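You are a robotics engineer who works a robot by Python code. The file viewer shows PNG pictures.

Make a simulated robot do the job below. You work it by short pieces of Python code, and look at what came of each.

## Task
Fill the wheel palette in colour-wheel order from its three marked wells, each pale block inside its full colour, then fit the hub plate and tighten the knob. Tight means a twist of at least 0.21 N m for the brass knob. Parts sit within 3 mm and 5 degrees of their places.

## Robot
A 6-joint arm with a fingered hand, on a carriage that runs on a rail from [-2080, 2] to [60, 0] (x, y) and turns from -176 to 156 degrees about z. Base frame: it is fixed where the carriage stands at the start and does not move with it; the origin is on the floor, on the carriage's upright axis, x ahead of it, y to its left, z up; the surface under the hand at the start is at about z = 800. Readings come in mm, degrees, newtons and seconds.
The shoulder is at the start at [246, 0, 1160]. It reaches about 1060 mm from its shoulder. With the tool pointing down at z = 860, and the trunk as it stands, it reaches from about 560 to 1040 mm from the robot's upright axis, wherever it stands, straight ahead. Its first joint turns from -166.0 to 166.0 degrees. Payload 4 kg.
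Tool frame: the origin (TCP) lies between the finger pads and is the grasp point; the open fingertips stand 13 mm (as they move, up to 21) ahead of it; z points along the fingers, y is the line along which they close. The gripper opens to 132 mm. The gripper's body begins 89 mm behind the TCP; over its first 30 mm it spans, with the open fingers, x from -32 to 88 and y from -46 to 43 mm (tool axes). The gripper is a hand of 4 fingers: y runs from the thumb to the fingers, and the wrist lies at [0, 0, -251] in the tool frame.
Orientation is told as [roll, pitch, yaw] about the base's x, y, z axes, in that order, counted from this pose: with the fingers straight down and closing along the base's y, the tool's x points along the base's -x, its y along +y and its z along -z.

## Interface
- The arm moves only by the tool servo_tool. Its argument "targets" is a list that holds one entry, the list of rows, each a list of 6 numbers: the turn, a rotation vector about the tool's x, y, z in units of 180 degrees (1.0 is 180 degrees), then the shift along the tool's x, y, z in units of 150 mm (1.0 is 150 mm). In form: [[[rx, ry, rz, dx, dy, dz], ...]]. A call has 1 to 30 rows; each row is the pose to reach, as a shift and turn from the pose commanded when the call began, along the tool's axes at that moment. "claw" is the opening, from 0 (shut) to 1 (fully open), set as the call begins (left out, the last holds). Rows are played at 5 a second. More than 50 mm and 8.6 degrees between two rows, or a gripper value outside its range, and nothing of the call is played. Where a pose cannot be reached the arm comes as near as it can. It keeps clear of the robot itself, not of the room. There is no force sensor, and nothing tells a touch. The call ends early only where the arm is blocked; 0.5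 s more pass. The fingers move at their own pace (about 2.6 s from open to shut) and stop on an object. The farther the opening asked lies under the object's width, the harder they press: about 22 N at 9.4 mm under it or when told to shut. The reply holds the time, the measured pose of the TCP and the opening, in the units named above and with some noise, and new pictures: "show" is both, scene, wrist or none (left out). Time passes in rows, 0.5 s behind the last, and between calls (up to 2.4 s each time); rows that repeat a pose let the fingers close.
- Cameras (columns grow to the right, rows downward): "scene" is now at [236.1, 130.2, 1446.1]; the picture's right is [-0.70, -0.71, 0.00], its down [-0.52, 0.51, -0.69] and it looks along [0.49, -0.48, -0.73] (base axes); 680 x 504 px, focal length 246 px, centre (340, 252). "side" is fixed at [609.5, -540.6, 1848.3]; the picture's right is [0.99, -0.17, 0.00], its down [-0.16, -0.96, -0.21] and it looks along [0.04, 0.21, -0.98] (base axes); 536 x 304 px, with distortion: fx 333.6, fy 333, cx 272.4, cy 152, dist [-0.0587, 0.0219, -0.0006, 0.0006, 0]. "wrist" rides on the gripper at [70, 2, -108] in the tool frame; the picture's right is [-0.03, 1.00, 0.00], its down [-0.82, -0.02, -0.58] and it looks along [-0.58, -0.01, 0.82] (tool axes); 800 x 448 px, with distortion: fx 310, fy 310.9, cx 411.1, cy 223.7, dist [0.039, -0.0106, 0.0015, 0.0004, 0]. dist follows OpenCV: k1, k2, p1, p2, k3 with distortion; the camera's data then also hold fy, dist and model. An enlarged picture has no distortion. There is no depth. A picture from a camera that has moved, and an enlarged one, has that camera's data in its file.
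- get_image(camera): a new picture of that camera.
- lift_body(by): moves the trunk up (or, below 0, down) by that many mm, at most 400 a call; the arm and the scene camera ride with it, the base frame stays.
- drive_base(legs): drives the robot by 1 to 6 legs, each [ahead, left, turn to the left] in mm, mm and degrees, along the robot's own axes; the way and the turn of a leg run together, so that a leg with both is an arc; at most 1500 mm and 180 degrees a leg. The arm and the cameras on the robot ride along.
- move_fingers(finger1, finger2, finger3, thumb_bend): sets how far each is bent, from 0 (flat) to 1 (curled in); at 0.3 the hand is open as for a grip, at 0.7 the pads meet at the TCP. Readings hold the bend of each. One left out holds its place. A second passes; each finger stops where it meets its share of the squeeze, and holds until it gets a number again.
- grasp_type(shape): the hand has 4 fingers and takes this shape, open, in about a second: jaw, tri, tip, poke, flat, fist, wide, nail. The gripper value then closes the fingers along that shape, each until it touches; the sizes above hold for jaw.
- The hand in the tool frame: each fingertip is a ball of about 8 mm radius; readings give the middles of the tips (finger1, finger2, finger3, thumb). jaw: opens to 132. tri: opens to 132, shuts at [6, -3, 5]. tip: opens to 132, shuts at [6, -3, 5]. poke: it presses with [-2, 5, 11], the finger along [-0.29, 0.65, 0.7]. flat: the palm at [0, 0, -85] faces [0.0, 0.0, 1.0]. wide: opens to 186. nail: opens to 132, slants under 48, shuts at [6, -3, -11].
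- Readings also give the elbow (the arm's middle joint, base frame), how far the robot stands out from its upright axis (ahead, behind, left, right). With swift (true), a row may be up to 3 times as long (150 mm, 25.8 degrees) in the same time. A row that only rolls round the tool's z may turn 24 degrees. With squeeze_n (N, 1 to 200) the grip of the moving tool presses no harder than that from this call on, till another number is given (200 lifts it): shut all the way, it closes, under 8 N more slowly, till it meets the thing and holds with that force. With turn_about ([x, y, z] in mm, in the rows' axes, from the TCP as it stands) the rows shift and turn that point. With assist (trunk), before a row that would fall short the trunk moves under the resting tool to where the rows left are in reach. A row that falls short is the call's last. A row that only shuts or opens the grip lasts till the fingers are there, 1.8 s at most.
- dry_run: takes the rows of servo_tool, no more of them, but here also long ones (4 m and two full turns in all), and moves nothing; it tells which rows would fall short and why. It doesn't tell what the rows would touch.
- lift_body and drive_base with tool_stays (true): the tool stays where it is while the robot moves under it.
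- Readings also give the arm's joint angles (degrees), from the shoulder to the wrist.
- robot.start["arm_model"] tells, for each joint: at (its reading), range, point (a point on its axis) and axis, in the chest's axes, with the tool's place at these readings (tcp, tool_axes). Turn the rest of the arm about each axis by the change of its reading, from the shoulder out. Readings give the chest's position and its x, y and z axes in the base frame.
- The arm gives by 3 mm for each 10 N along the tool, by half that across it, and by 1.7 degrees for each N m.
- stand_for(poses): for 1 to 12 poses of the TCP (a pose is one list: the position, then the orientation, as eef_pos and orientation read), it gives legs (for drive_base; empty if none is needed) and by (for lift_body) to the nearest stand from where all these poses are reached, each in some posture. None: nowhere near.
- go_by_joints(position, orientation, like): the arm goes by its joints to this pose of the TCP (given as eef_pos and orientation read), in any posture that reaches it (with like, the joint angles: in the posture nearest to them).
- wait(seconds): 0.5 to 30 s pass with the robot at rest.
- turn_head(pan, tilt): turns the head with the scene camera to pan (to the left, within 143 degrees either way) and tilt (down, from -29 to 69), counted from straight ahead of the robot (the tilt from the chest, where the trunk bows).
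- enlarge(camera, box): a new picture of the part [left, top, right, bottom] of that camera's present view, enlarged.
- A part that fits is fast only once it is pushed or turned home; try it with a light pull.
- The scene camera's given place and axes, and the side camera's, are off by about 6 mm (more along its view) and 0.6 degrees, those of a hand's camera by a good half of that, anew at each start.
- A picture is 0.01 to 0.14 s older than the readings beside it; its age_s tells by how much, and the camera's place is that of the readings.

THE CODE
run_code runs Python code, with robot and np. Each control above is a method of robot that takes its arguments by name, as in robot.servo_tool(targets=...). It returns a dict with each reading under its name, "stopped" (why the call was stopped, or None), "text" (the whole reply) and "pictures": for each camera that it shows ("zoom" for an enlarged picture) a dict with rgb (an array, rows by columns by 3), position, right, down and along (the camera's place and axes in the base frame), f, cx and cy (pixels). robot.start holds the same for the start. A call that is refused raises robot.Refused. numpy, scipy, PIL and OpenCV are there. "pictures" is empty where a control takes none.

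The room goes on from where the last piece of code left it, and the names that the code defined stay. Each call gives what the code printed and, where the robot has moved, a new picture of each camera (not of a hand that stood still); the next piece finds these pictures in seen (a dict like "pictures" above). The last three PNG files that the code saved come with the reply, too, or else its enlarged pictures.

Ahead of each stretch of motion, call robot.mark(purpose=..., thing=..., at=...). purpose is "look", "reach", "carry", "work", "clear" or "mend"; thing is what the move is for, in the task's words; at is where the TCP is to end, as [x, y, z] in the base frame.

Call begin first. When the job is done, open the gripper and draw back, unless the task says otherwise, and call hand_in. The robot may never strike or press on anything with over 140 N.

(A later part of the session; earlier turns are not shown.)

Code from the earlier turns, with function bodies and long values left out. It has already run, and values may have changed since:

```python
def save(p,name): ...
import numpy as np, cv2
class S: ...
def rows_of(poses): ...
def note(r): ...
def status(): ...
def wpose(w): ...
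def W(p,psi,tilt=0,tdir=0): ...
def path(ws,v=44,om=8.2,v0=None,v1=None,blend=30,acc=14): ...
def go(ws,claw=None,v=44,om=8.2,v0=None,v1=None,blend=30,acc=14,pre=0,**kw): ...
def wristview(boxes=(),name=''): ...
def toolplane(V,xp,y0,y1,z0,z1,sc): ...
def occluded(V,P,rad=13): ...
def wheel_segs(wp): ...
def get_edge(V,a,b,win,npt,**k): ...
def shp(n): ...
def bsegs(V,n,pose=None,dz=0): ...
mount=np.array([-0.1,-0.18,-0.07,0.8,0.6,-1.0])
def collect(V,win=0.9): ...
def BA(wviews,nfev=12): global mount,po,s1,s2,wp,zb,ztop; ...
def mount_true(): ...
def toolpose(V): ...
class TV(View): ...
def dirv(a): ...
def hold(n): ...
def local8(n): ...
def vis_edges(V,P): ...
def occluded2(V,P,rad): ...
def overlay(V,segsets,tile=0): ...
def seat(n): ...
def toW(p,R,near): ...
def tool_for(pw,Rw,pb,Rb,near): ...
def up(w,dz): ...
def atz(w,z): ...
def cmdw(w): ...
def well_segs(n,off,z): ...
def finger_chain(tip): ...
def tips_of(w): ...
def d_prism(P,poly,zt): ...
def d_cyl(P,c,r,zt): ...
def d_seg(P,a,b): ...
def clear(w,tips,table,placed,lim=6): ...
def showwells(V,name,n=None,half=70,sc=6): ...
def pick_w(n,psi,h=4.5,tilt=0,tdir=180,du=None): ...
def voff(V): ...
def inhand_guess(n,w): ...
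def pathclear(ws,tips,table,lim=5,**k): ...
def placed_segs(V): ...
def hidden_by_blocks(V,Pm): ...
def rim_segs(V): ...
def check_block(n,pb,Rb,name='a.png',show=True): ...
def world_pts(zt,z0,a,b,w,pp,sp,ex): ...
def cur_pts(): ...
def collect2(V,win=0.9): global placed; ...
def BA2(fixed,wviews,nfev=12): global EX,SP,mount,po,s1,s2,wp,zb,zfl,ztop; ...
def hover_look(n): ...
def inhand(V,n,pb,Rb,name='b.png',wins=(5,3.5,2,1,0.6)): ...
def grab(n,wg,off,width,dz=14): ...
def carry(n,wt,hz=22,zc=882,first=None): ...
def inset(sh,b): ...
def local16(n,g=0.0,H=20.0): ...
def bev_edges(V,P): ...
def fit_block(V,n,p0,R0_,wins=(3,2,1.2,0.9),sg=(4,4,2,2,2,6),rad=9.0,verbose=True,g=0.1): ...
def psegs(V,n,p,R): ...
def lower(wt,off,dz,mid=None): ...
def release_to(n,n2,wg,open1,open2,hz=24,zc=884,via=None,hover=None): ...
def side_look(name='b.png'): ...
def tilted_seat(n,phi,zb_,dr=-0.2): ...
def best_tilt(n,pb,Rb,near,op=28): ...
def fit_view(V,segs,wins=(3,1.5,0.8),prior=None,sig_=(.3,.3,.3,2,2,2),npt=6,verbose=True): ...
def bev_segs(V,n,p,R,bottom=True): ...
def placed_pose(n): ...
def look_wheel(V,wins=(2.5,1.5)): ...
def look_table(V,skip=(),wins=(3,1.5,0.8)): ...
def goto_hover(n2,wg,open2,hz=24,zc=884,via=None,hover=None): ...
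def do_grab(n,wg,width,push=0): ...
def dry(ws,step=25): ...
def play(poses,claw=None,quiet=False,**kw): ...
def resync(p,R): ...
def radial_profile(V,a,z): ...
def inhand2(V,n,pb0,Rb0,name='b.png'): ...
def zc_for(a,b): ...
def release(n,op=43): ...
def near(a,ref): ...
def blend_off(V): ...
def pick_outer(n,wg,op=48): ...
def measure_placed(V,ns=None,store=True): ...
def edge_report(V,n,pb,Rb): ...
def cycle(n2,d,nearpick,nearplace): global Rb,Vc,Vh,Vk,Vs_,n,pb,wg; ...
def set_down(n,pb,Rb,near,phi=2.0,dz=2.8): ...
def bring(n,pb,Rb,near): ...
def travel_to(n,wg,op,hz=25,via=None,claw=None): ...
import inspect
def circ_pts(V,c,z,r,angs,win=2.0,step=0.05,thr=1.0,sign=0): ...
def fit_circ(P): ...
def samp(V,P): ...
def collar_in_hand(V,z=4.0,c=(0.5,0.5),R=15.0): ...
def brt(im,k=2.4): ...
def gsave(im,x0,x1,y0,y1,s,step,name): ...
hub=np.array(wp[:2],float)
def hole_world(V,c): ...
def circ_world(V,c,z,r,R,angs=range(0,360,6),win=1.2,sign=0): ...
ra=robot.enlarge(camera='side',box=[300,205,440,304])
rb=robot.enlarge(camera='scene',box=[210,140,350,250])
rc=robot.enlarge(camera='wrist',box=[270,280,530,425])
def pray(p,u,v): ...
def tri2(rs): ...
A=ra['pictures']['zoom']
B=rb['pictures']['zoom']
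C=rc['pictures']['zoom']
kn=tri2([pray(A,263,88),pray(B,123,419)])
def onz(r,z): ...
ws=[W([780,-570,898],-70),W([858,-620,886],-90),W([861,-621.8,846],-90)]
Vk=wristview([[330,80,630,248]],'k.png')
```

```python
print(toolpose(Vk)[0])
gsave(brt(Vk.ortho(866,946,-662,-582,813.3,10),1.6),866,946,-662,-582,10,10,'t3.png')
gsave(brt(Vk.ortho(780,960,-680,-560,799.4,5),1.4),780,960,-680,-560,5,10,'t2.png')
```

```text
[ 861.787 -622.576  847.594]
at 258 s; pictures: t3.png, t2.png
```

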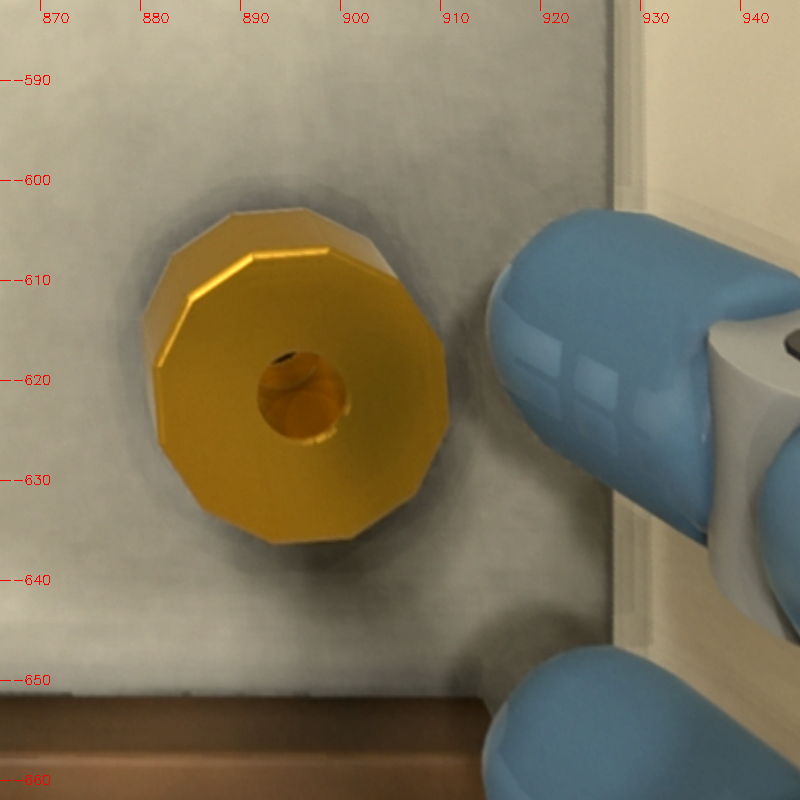

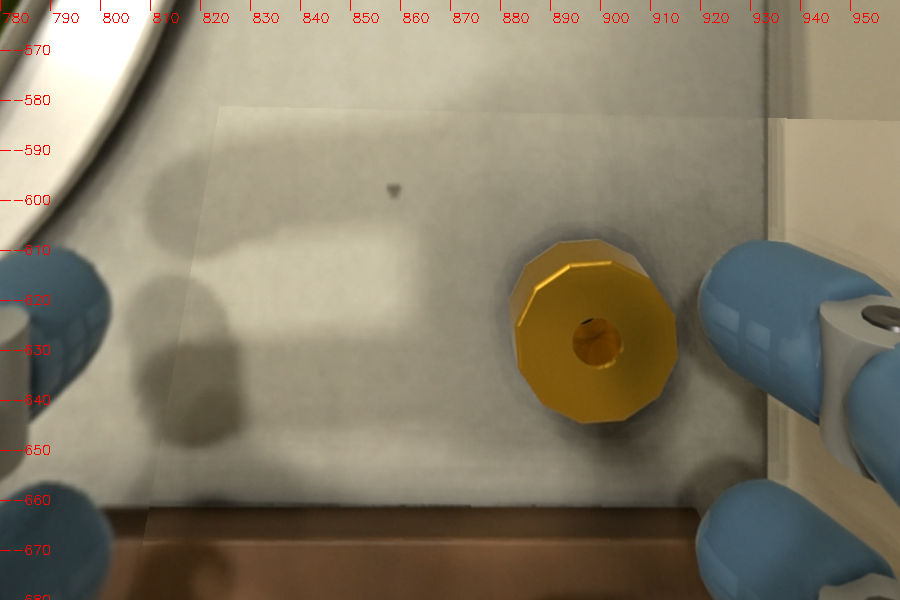

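```python
go([W([861.2,-620.9,820.5],-90)],v=14,v1=5)
Vk2=wristview([[330,100,630,268]],'k2.png'); Vk2.corr=mount.copy(); _=look_wheel(Vk2)
print(toolpose(Vk2)[0],S.r['fingertips'])
Tk=TV(Vk2)
gsave(brt(Tk.ortho(-35,35,0,70,8,10),1.6),-35,35,0,70,10,10,'t3.png')
```

```text
t 259.4 pos [860.5, -619.2, 822.1] ori [-0.2, -0.3, -90.0] | meas-cmd [-0.7  1.7  1.6] [-0.3  0.2 -0. ] w 86.3 J [6.4, 77.0, 0.0, 41.4, -0.3, 61.6, -39.0]  
k2.png corr-prior [ 0.01  0.    0.   -0.09 -0.85 -0.39] sd [0.62 0.3  0.66] n 40 med 0.17
k2.png corr-prior [ 0.01  0.    0.01 -0.18 -0.92 -0.38] sd [0.57 0.28 0.61] n 29 med 0.17
vision-cmd [-0.354  0.539  0.753  0.246]
[ 860.846 -620.361  821.253] [[17.7, 51.9, 6.4], [-17.5, 51.7, 5.4], [-17.4, -51.8, 5.7], [18.9, -51.7, 5.1]]
at 259 s; pictures: scene, wrist, side, t3.png
```

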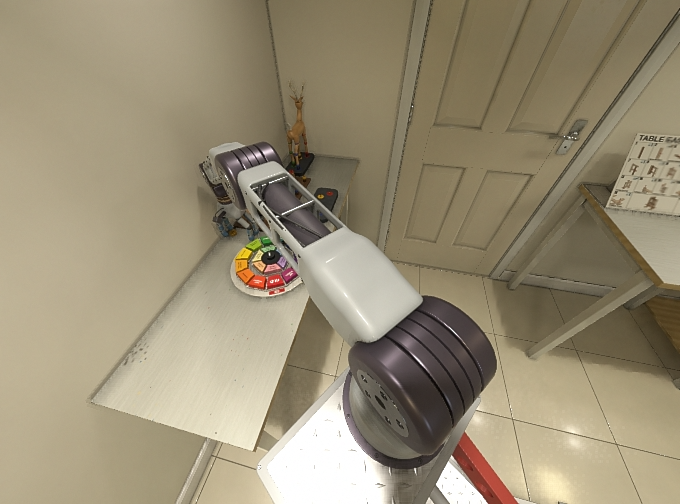

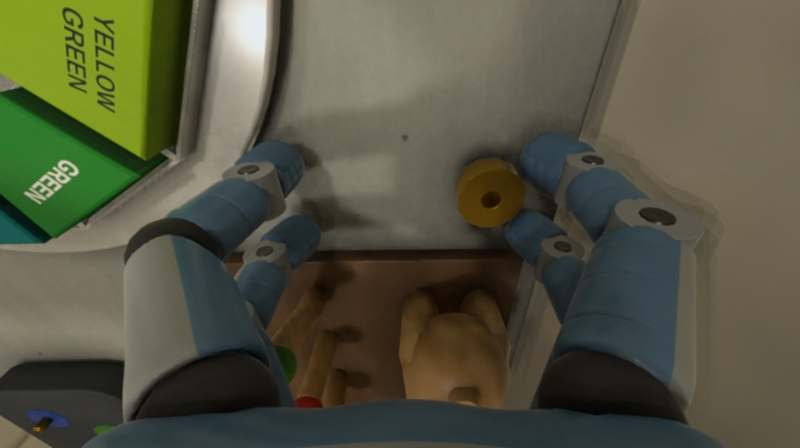

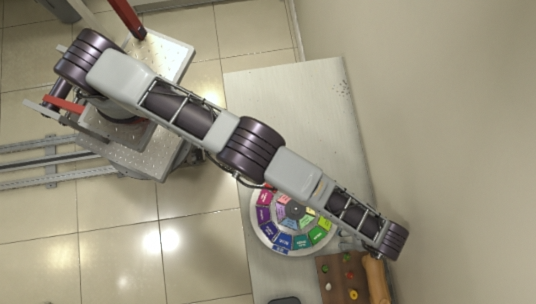

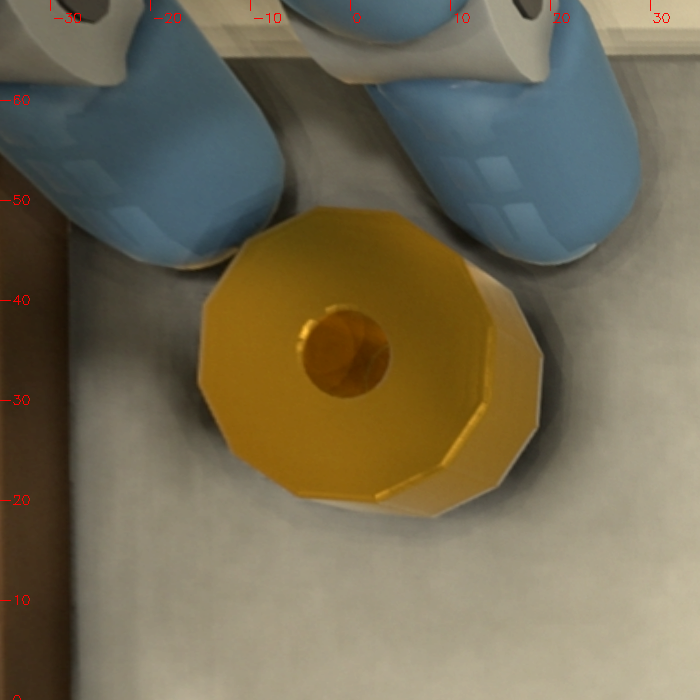

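```python
w0=S.w.copy()
seq=[atz(w0,z) for z in (819.8,818.9,818.0,817.1,816.3,815.8)]
play([wpose(x) for x in seq],claw=22/132,squeeze_n=14); S.w=seq[-1].copy()
Vk3=wristview([[300,110,560,256]],'k3.png'); Vk3.corr=mount.copy(); _=look_wheel(Vk3)
print(toolpose(Vk3)[0],S.r['fingertips'])
Tk=TV(Vk3)
gsave(brt(Tk.ortho(-35,35,-30,40,3.5,10),1.6),-35,35,-30,40,10,10,'t3.png')
```

```text
t 261.9 pos [860.7, -619.4, 816.6] ori [-0.2, -0.3, -90.0] | meas-cmd [-0.5  1.5  0.8] [-0.3  0.2 -0. ] w 21.4 J [6.4, 77.5, 0.0, 41.2, -0.3, 61.4, -39.0]  
k3.png corr-prior [ 0.01  0.01 -0.    0.06 -0.5  -0.05] sd [0.66 0.31 0.71] n 32 med 0.2
k3.png corr-prior [ 0.01  0.01  0.    0.05 -0.53 -0.06] sd [0.62 0.28 0.65] n 23 med 0.17
vision-cmd [-0.806  0.102  0.112  0.   ]
[ 860.394 -620.798  815.912] [[18.3, 19.2, 6.6], [-17.8, 19.1, 4.1], [-18.6, -18.2, 6.3], [18.5, -19.5, 5.6]]
at 262 s; pictures: scene, wrist, side, t3.png
```

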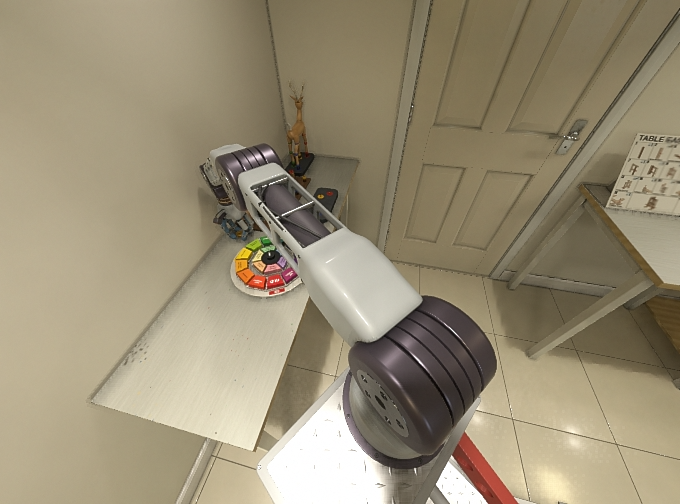

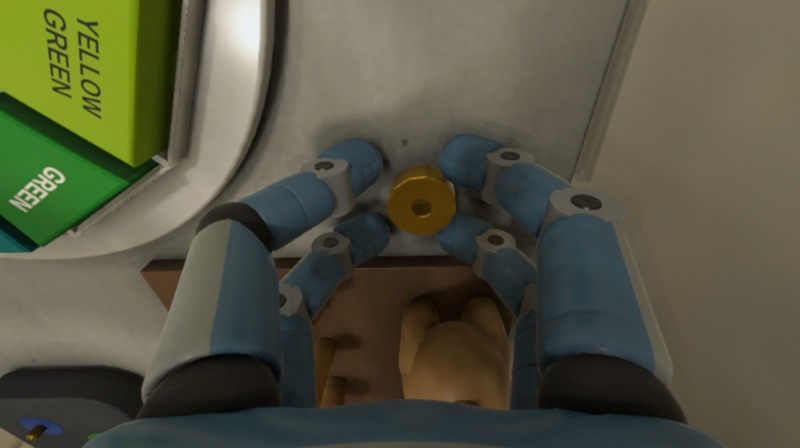

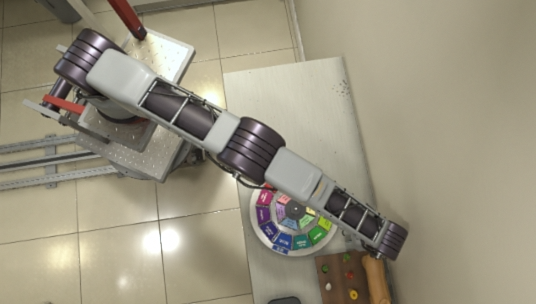

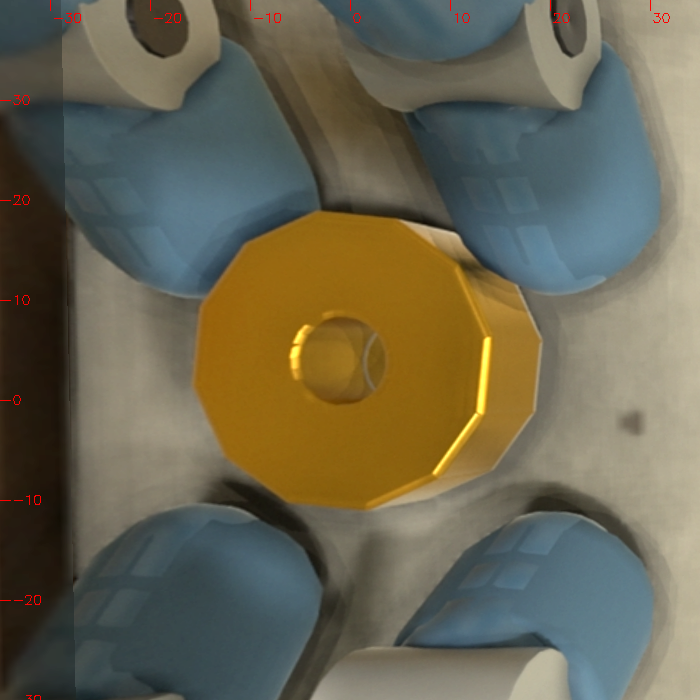

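```python
w0=atz(S.w,815.2)
play([wpose(w0)]*3,claw=4.5/132,squeeze_n=14); S.w=w0.copy()
print(S.r['width'],S.r['fingertips'])
robot.mark(purpose='carry',thing='brass knob',at=[hub[0],hub[1],876])
go([W([857,-618.5,836],-90)],v=9)
print(S.r['width'],S.r['fingertips'])
Vk4=wristview([[300,110,560,256]],'k4.png'); Vk4.corr=mount.copy()
Tk=TV(Vk4)
gsave(brt(Tk.ortho(-30,30,-30,30,2.5,14),1.8),-30,30,-30,30,14,5,'t3.png')
```

```text
t 263.6 pos [861.9, -620.7, 815.7] ori [-0.2, -0.3, -90.0] | meas-cmd [0.7 0.2 0.5] [-0.3  0.2 -0. ] w 6.3 J [6.4, 77.6, 0.0, 41.1, -0.3, 61.3, -39.0]  
6.3 [[18.1, 6.4, 2.6], [-18.0, 7.6, 3.1], [-18.2, -7.0, 4.9], [18.9, -9.3, 4.3]]
t 264.6 pos [859.0, -617.3, 836.6] ori [-0.2, -0.3, -90.0] | meas-cmd [2.  1.2 0.6] [-0.3  0.2 -0. ] w 6.9 J [6.5, 74.4, 0.0, 44.7, -0.3, 60.9, -39.0]  
6.9 [[18.1, 7.4, 4.7], [-18.0, 7.6, 3.1], [-18.1, -8.3, 3.6], [18.5, -7.2, 2.9]]
at 265 s; pictures: scene, wrist, side, t3.png
```

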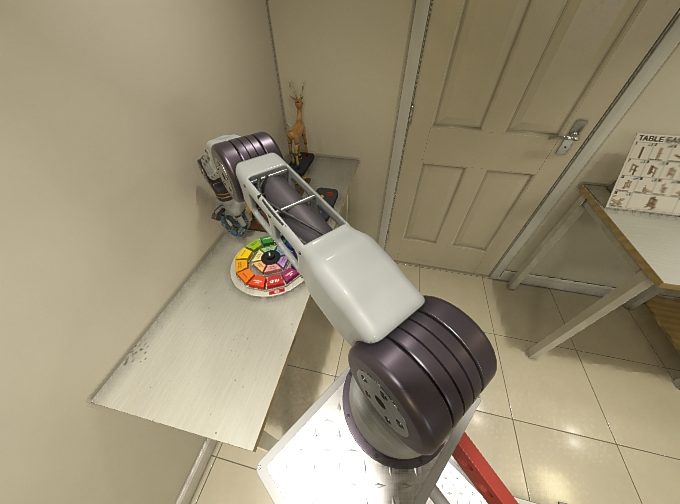

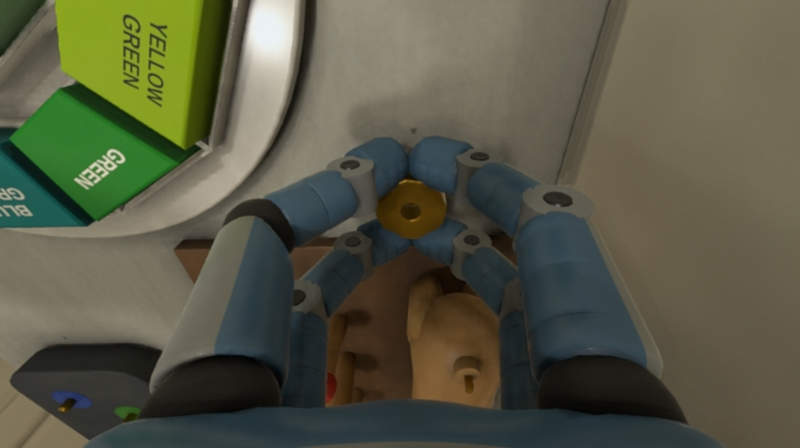

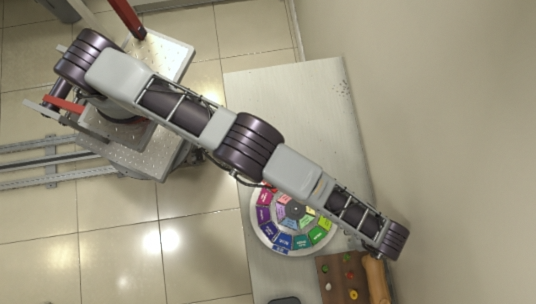

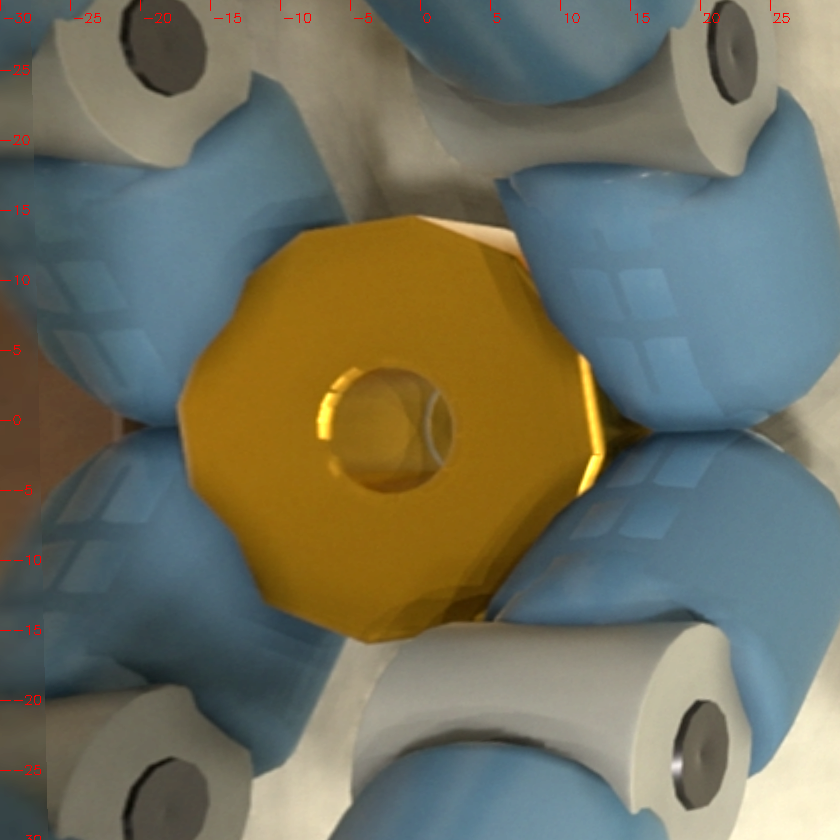

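```python
def knob_edges(q,D=30.0):
    # q: cx,cy,z,yaw
    a=np.radians(q[3]+30*np.arange(13))
    return np.c_[q[0]+D/2*np.cos(a),q[1]+D/2*np.sin(a),np.full(13,q[2])]
ws=[W([846,-611,880],-82),W([770,-565,894],-25),W([hub[0]-0.3,hub[1]-0.3,880],33)]
d=dry(ws)
go(ws,v=34,v0=14,v1=8)
print(S.r['width'],S.r['fingertips'],S.r["joints allow a turn about the tool's z of"])
Vn=wristview([[300,110,560,256]],'n.png'); Vn.corr=mount.copy(); _=look_wheel(Vn)
print(toolpose(Vn)[0])
Tk=TV(Vn)
gsave(brt(Tk.ortho(-30,30,-30,30,0,14),1.8),-30,30,-30,30,14,5,'t3.png')
```

```text
every row is in reach
fingertips at the last pose, as now bent (base frame): [[665.0, -515.0, 876.0], [696.0, -495.0, 877.0], [704.0, -508.0, 876.0], [673.0, -528.0, 877.0]]
t 268.4 pos [685.3, -509.6, 878.6] ori [-0.1, 0.2, 32.9] | meas-cmd [ 1.6  2.4 -1.4] [-0.19  0.11 -0.1 ] w 6.9 J [9.1, 45.7, 0.0, 102.1, -0.3, 32.2, -164.3]  
6.9 [[18.0, 7.4, 2.5], [-18.0, 7.6, 3.1], [-17.5, -6.9, 4.8], [18.5, -7.2, 2.9]] [330.0, 0.0]
n.png corr-prior [-0.   -0.07  0.13 -0.91  0.02 -0.99] sd [0.26 0.24 0.17] n 220 med 0.2
n.png corr-prior [-0.02 -0.07  0.13 -0.9  -0.06 -1.03] sd [0.24 0.23 0.14] n 157 med 0.19
vision-cmd [ 0.452  0.938 -0.815 -0.33 ]
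[ 684.184 -511.093  879.185]
at 268 s; pictures: scene, wrist, side, t3.png
```

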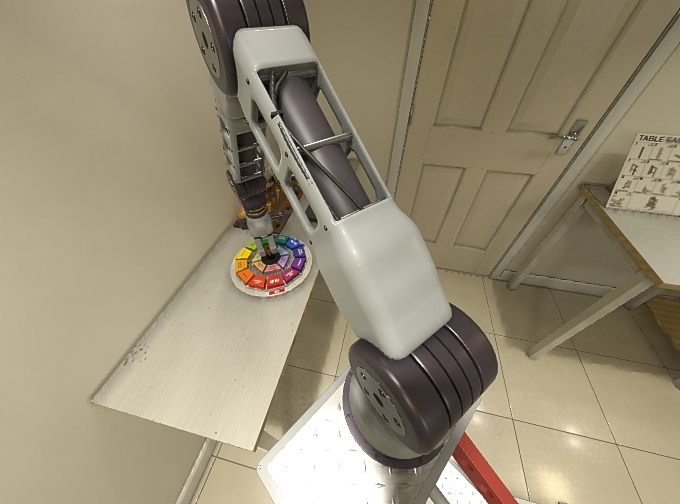

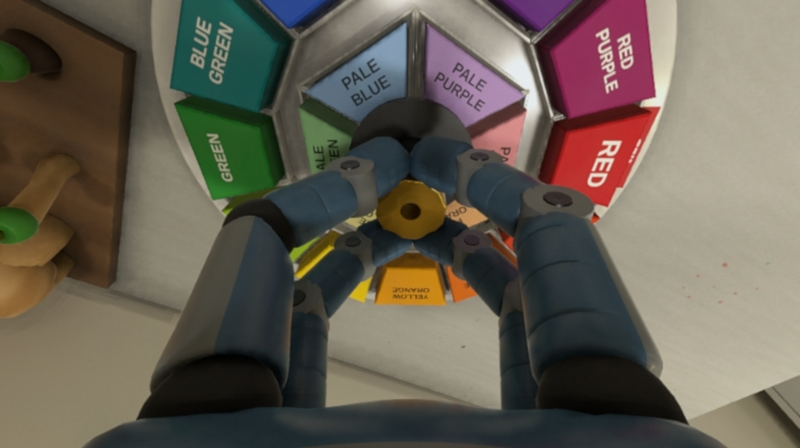

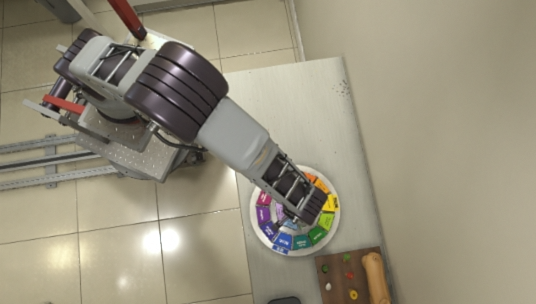

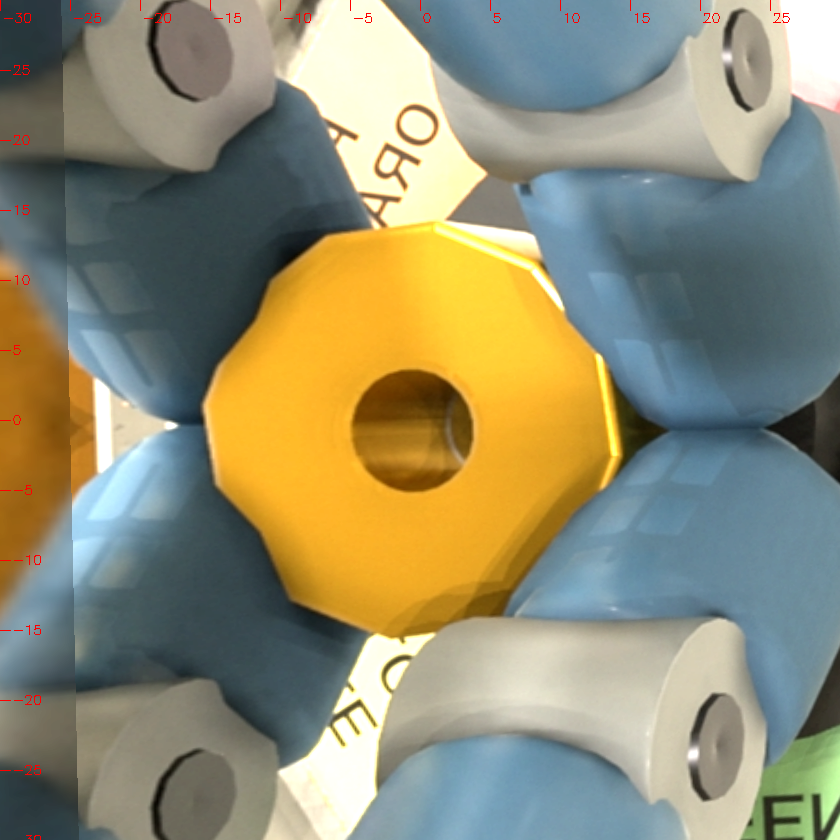

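```python
kh=np.array([-0.5,-0.7,14.0])
print(hole_world(Vn,kh))
e=hub-hole_world(Vn,kh)[:2]
w=S.w.copy(); w[:2]+=e; w[2]=875.5
go([w],v=6)
Vn2=wristview([[300,110,560,256]],'n2.png'); Vn2.corr=mount.copy(); _=look_wheel(Vn2)
print(hole_world(Vn2,kh), hub)
```

```text
[ 684.971 -511.442  865.185]
t 269.1 pos [684.7, -510.8, 874.5] ori [0.0, 0.2, 32.6] | meas-cmd [ 1.9  1.5 -1. ] [-0.11  0.17 -0.4 ] w 6.9 J [9.2, 46.1, 0.0, 102.0, -0.3, 31.8, -164.2]  
n2.png corr-prior [-0.    0.01 -0.01  0.42 -0.15 -0.8 ] sd [0.26 0.24 0.16] n 234 med 0.2
n2.png corr-prior [-0.02  0.01 -0.03  0.45 -0.2  -0.83] sd [0.24 0.22 0.13] n 164 med 0.19
vision-cmd [-0.166  0.937  0.152 -0.282]
[ 683.41  -511.718  861.651] [ 684.032 -511.731]
at 269 s; pictures: scene, wrist, side, 1331_zoom.png
```

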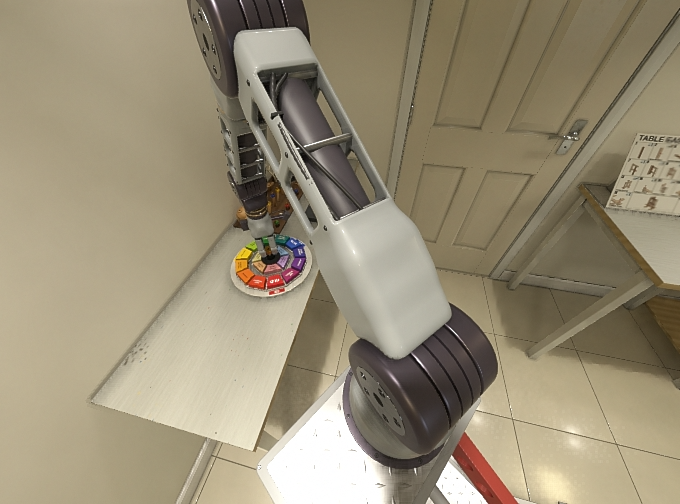

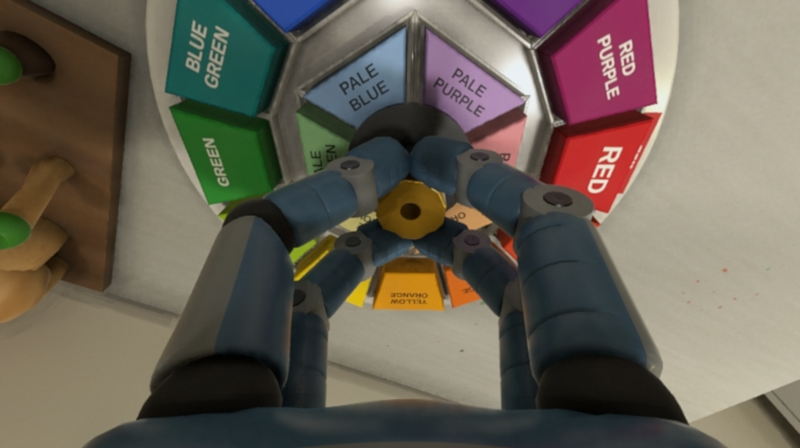

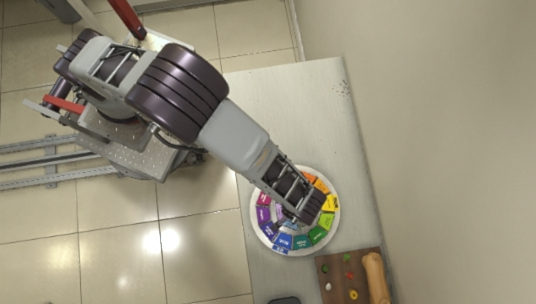

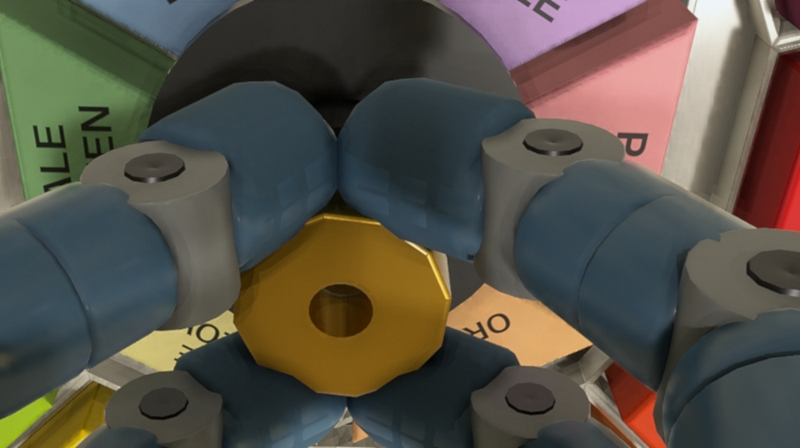

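```python
def knob_in_hand(V,z=0.0,c=(-0.5,-0.7)):
    Tq=TV(V); c=np.array(c,float)
    for it in range(3):
        P=circ_pts(Tq,c,z,4.35,[a for a in range(0,360,10) if 45<a<315],win=1.2,sign=1); q,e,n=fit_circ(P); c=q[:2]
    return q,e,n
def klook(name,show=True):
    V=wristview([[300,110,560,256]],name); V.corr=mount.copy(); _=look_wheel(V)
    p,R=toolpose(V)[:2]
    print('tool',p,'hole in hand',knob_in_hand(V),'w',S.r['width'],S.r['fingertips'])
    if show: gsave(brt(TV(V).ortho(-30,30,-30,30,0,12),1.6),-30,30,-30,30,12,5,'t3.png')
    return V
print(knob_in_hand(Vn2))
w0=S.w.copy(); w0[0]+=0.4
seq=[atz(w0,874.5),atz(w0,872.5),atz(w0,870.5)]
play([wpose(w) for w in seq]); S.w=seq[-1].copy()
Vn3=klook('n3.png')
print(hole_world(Vn3,kh), hub)
```

```text
(array([-0.564, -0.733,  4.36 ]), np.float64(0.01483938993679157), 27)
t 269.9 pos [684.9, -511.8, 870.6] ori [0.1, 0.2, 32.7] | meas-cmd [1.7 0.5 0.1] [-0.02  0.22 -0.3 ] w 6.9 J [9.2, 46.7, 0.0, 101.9, -0.3, 31.5, -164.3]  
n3.png corr-prior [-0.03 -0.02  0.02  0.21  0.85 -1.98] sd [0.25 0.23 0.16] n 234 med 0.19
n3.png corr-prior [-0.04 -0.02  0.02  0.24  0.84 -2.05] sd [0.23 0.21 0.13] n 169 med 0.19
vision-cmd [ 0.117  0.699  0.081 -0.256]
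tool [ 683.309 -511.62   870.581] hole in hand (array([-0.631, -0.685,  4.368]), np.float64(0.029041226474367576), 27) w 6.9 [[18.0, 7.4, 2.5], [-18.0, 7.6, 3.1], [-17.5, -6.9, 4.8], [18.5, -7.2, 2.9]]
[ 684.075 -511.952  856.579] [ 684.032 -511.731]
at 270 s; pictures: scene, wrist, side, t3.png
```

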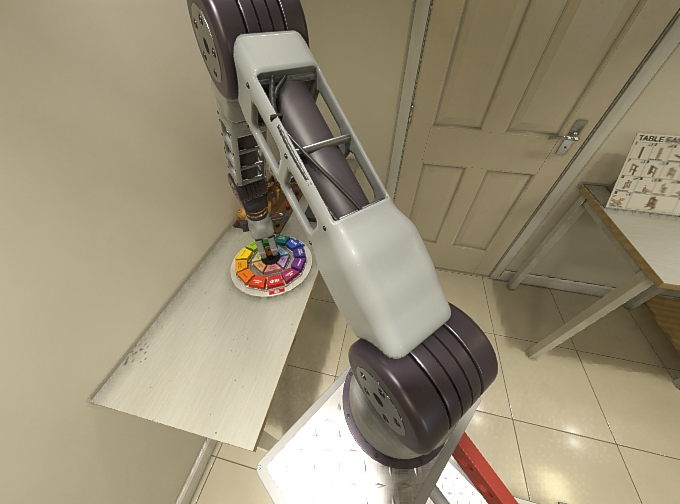

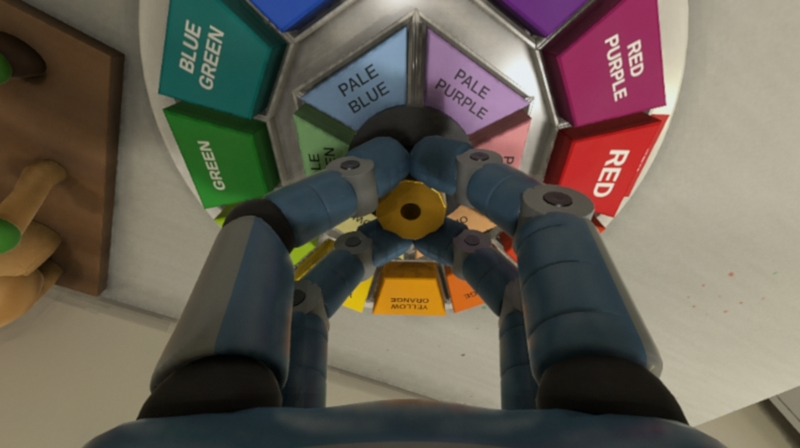

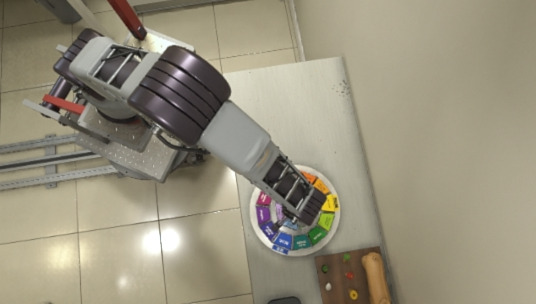

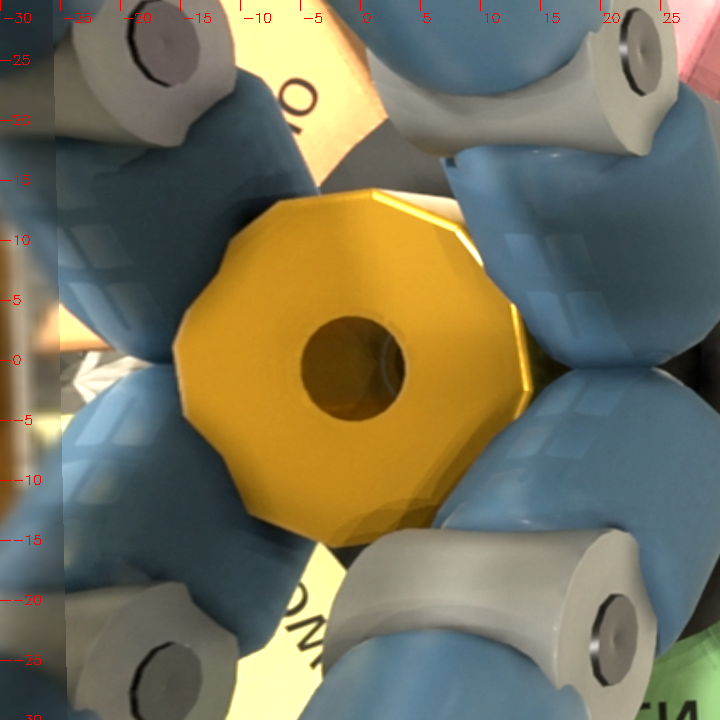

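```python
w0=S.w.copy()
seq=[atz(w0,868.7),atz(w0,867.0)]
play([wpose(w) for w in seq]); S.w=seq[-1].copy()
Vn4=klook('n4.png')
print(hole_world(Vn4,kh), hub)
```

```text
t 270.5 pos [684.1, -511.1, 868.2] ori [-0.1, 0.1, 32.5] | meas-cmd [0.9 1.2 1.2] [-0.14  0.03 -0.5 ] w 7.0 J [9.2, 46.9, 0.0, 101.9, -0.3, 31.2, -164.2]  
n4.png corr-prior [-0.02 -0.    0.   -0.72 -0.28  0.14] sd [0.25 0.23 0.16] n 232 med 0.2
n4.png corr-prior [-0.03  0.   -0.02 -0.68 -0.34  0.12] sd [0.23 0.21 0.13] n 165 med 0.17
vision-cmd [ 0.258  1.036  1.863 -0.276]
tool [ 683.451 -511.283  868.863] hole in hand (array([-0.56 , -0.355,  4.376]), np.float64(0.013389010488380926), 27) w 7.0 [[18.2, 7.9, 3.3], [-18.0, 7.6, 3.1], [-17.5, -6.9, 4.8], [18.5, -7.2, 2.9]]
[ 684.231 -511.627  854.863] [ 684.032 -511.731]
at 270 s; pictures: scene, wrist, side, t3.png
```

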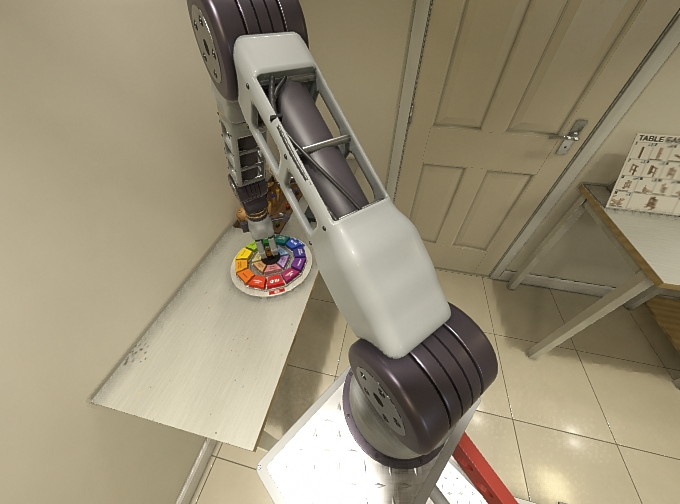

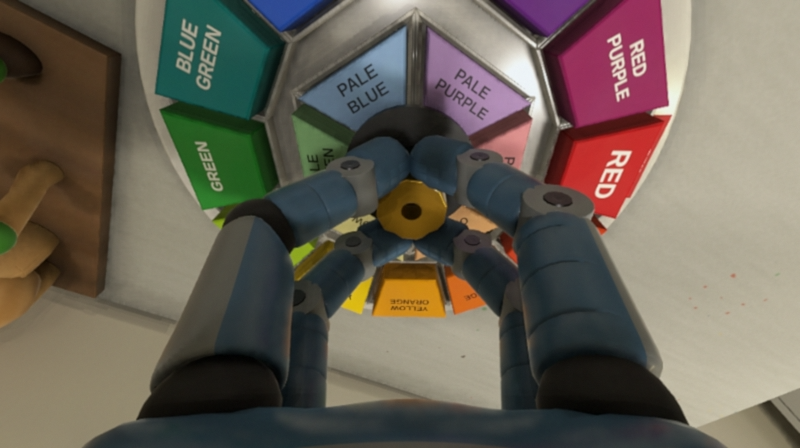

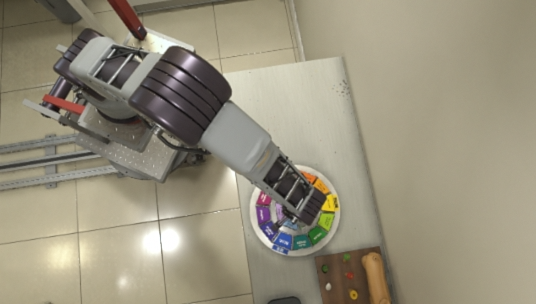

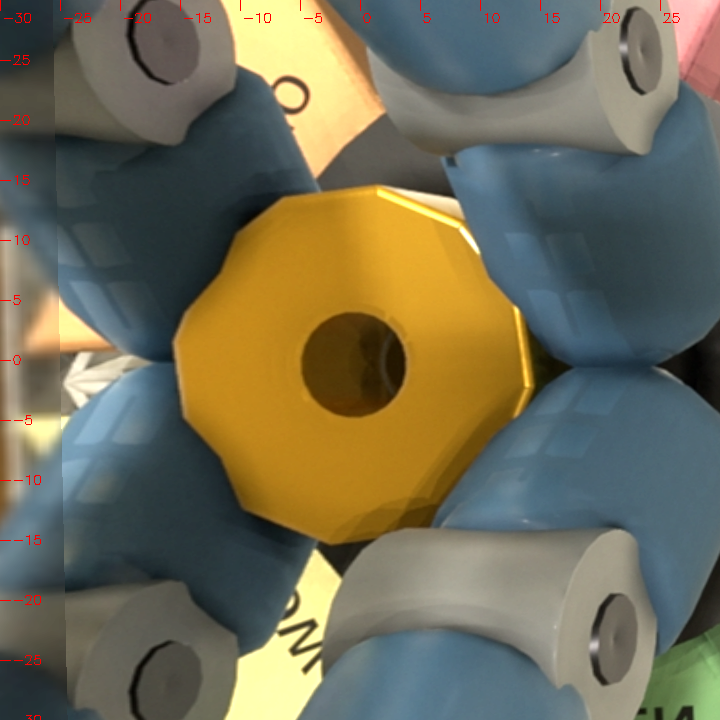

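```python
robot.mark(purpose='work',thing='brass knob',at=[hub[0],hub[1],867])
def roll_seq(w0,w1,step=23.5):
    n=int(np.ceil(abs(w1[3]-w0[3])/step))
    return [w0+(w1-w0)*(i+1)/n for i in range(n)]
w1=S.w.copy(); w1[3]=-295; w1[0]=683.8; w1[1]=-512.6; w1[2]=866.3
seq=roll_seq(S.w.copy(),w1)
try:
    play([wpose(w) for w in seq]); S.w=w1.copy()
except robot.Refused as ex:
    print('refused',ex)
else:
    Vn5=klook('n5.png')
    print(hole_world(Vn5,kh), hub)
```

```text
t 273.6 pos [684.0, -510.6, 867.0] ori [0.0, 0.1, 64.8] | meas-cmd [0.2 2.  0.7] [-0.09  0.04 -0.2 ] w 4.7 J [9.2, 47.0, 0.0, 101.9, -0.1, 31.1, 163.4]  
n5.png corr-prior [-0.01  0.03 -0.09 -1.46 -0.66 -0.69] sd [0.28 0.28 0.18] n 170 med 0.31
n5.png corr-prior [-0.01  0.   -0.02 -1.41 -0.59 -0.67] sd [0.26 0.27 0.15] n 104 med 0.22
vision-cmd [-0.507  0.935  0.457 -0.143]
tool [ 683.293 -511.665  866.757] hole in hand (array([-1.065, -0.346,  4.674]), np.float64(0.24463627622046857), 27) w 4.7 [[18.1, 9.0, 4.5], [-18.2, 9.6, 4.4], [-18.2, -8.7, 5.0], [19.1, -10.3, 4.3]]
[ 684.12  -511.487  852.756] [ 684.032 -511.731]
at 274 s; pictures: scene, wrist, side, t3.png
```

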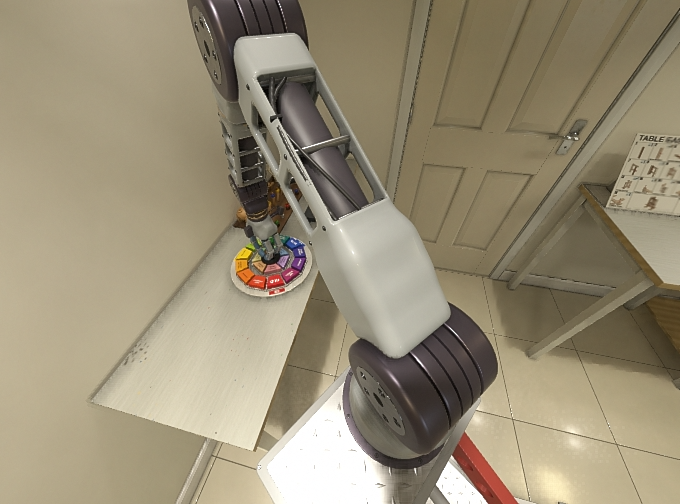

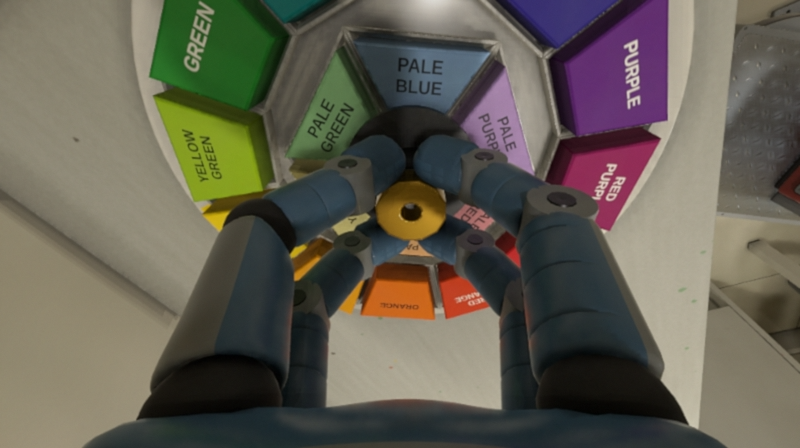

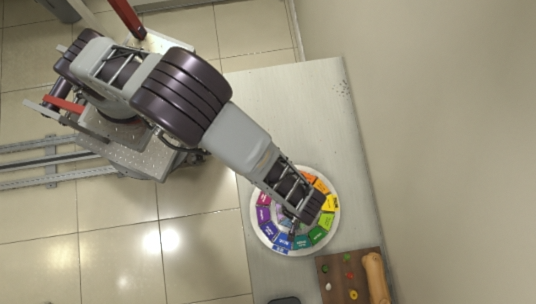

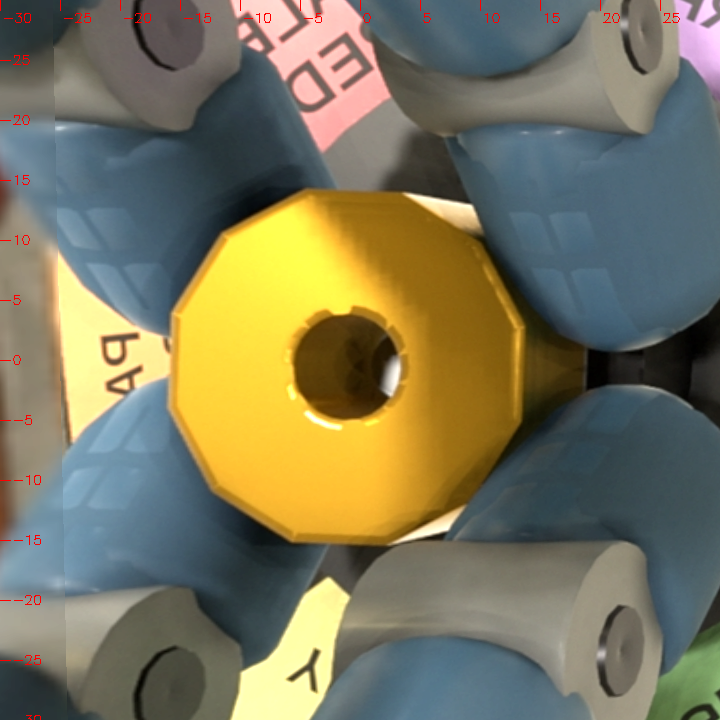

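```python
Vz=wristview([[350,125,470,192],[350,175,470,242]],'z.png'); Vz.corr=mount.copy(); _=look_wheel(Vz)
Tz=TV(Vz)
gsave(brt(Tz.ortho(8,38,-10,10,0,30),3.0),8,38,-10,10,30,2,'t2.png')
gsave(brt(Tz.ortho(-8,8,-8,8,0,40),2.0),-8,8,-8,8,40,2,'t3.png')
rb=robot.enlarge(camera='scene',box=[240,232,300,277]); save(rb['pictures']['zoom'],'a2.png')
```

```text
z.png corr-prior [-0.    0.04 -0.09 -1.49 -0.54 -0.66] sd [0.28 0.28 0.18] n 172 med 0.32
z.png corr-prior [-0.    0.01 -0.02 -1.44 -0.55 -0.64] sd [0.26 0.27 0.16] n 99 med 0.22
vision-cmd [-0.467  0.959  0.455 -0.137]
at 274 s; pictures: t2.png, t3.png, a2.png
```

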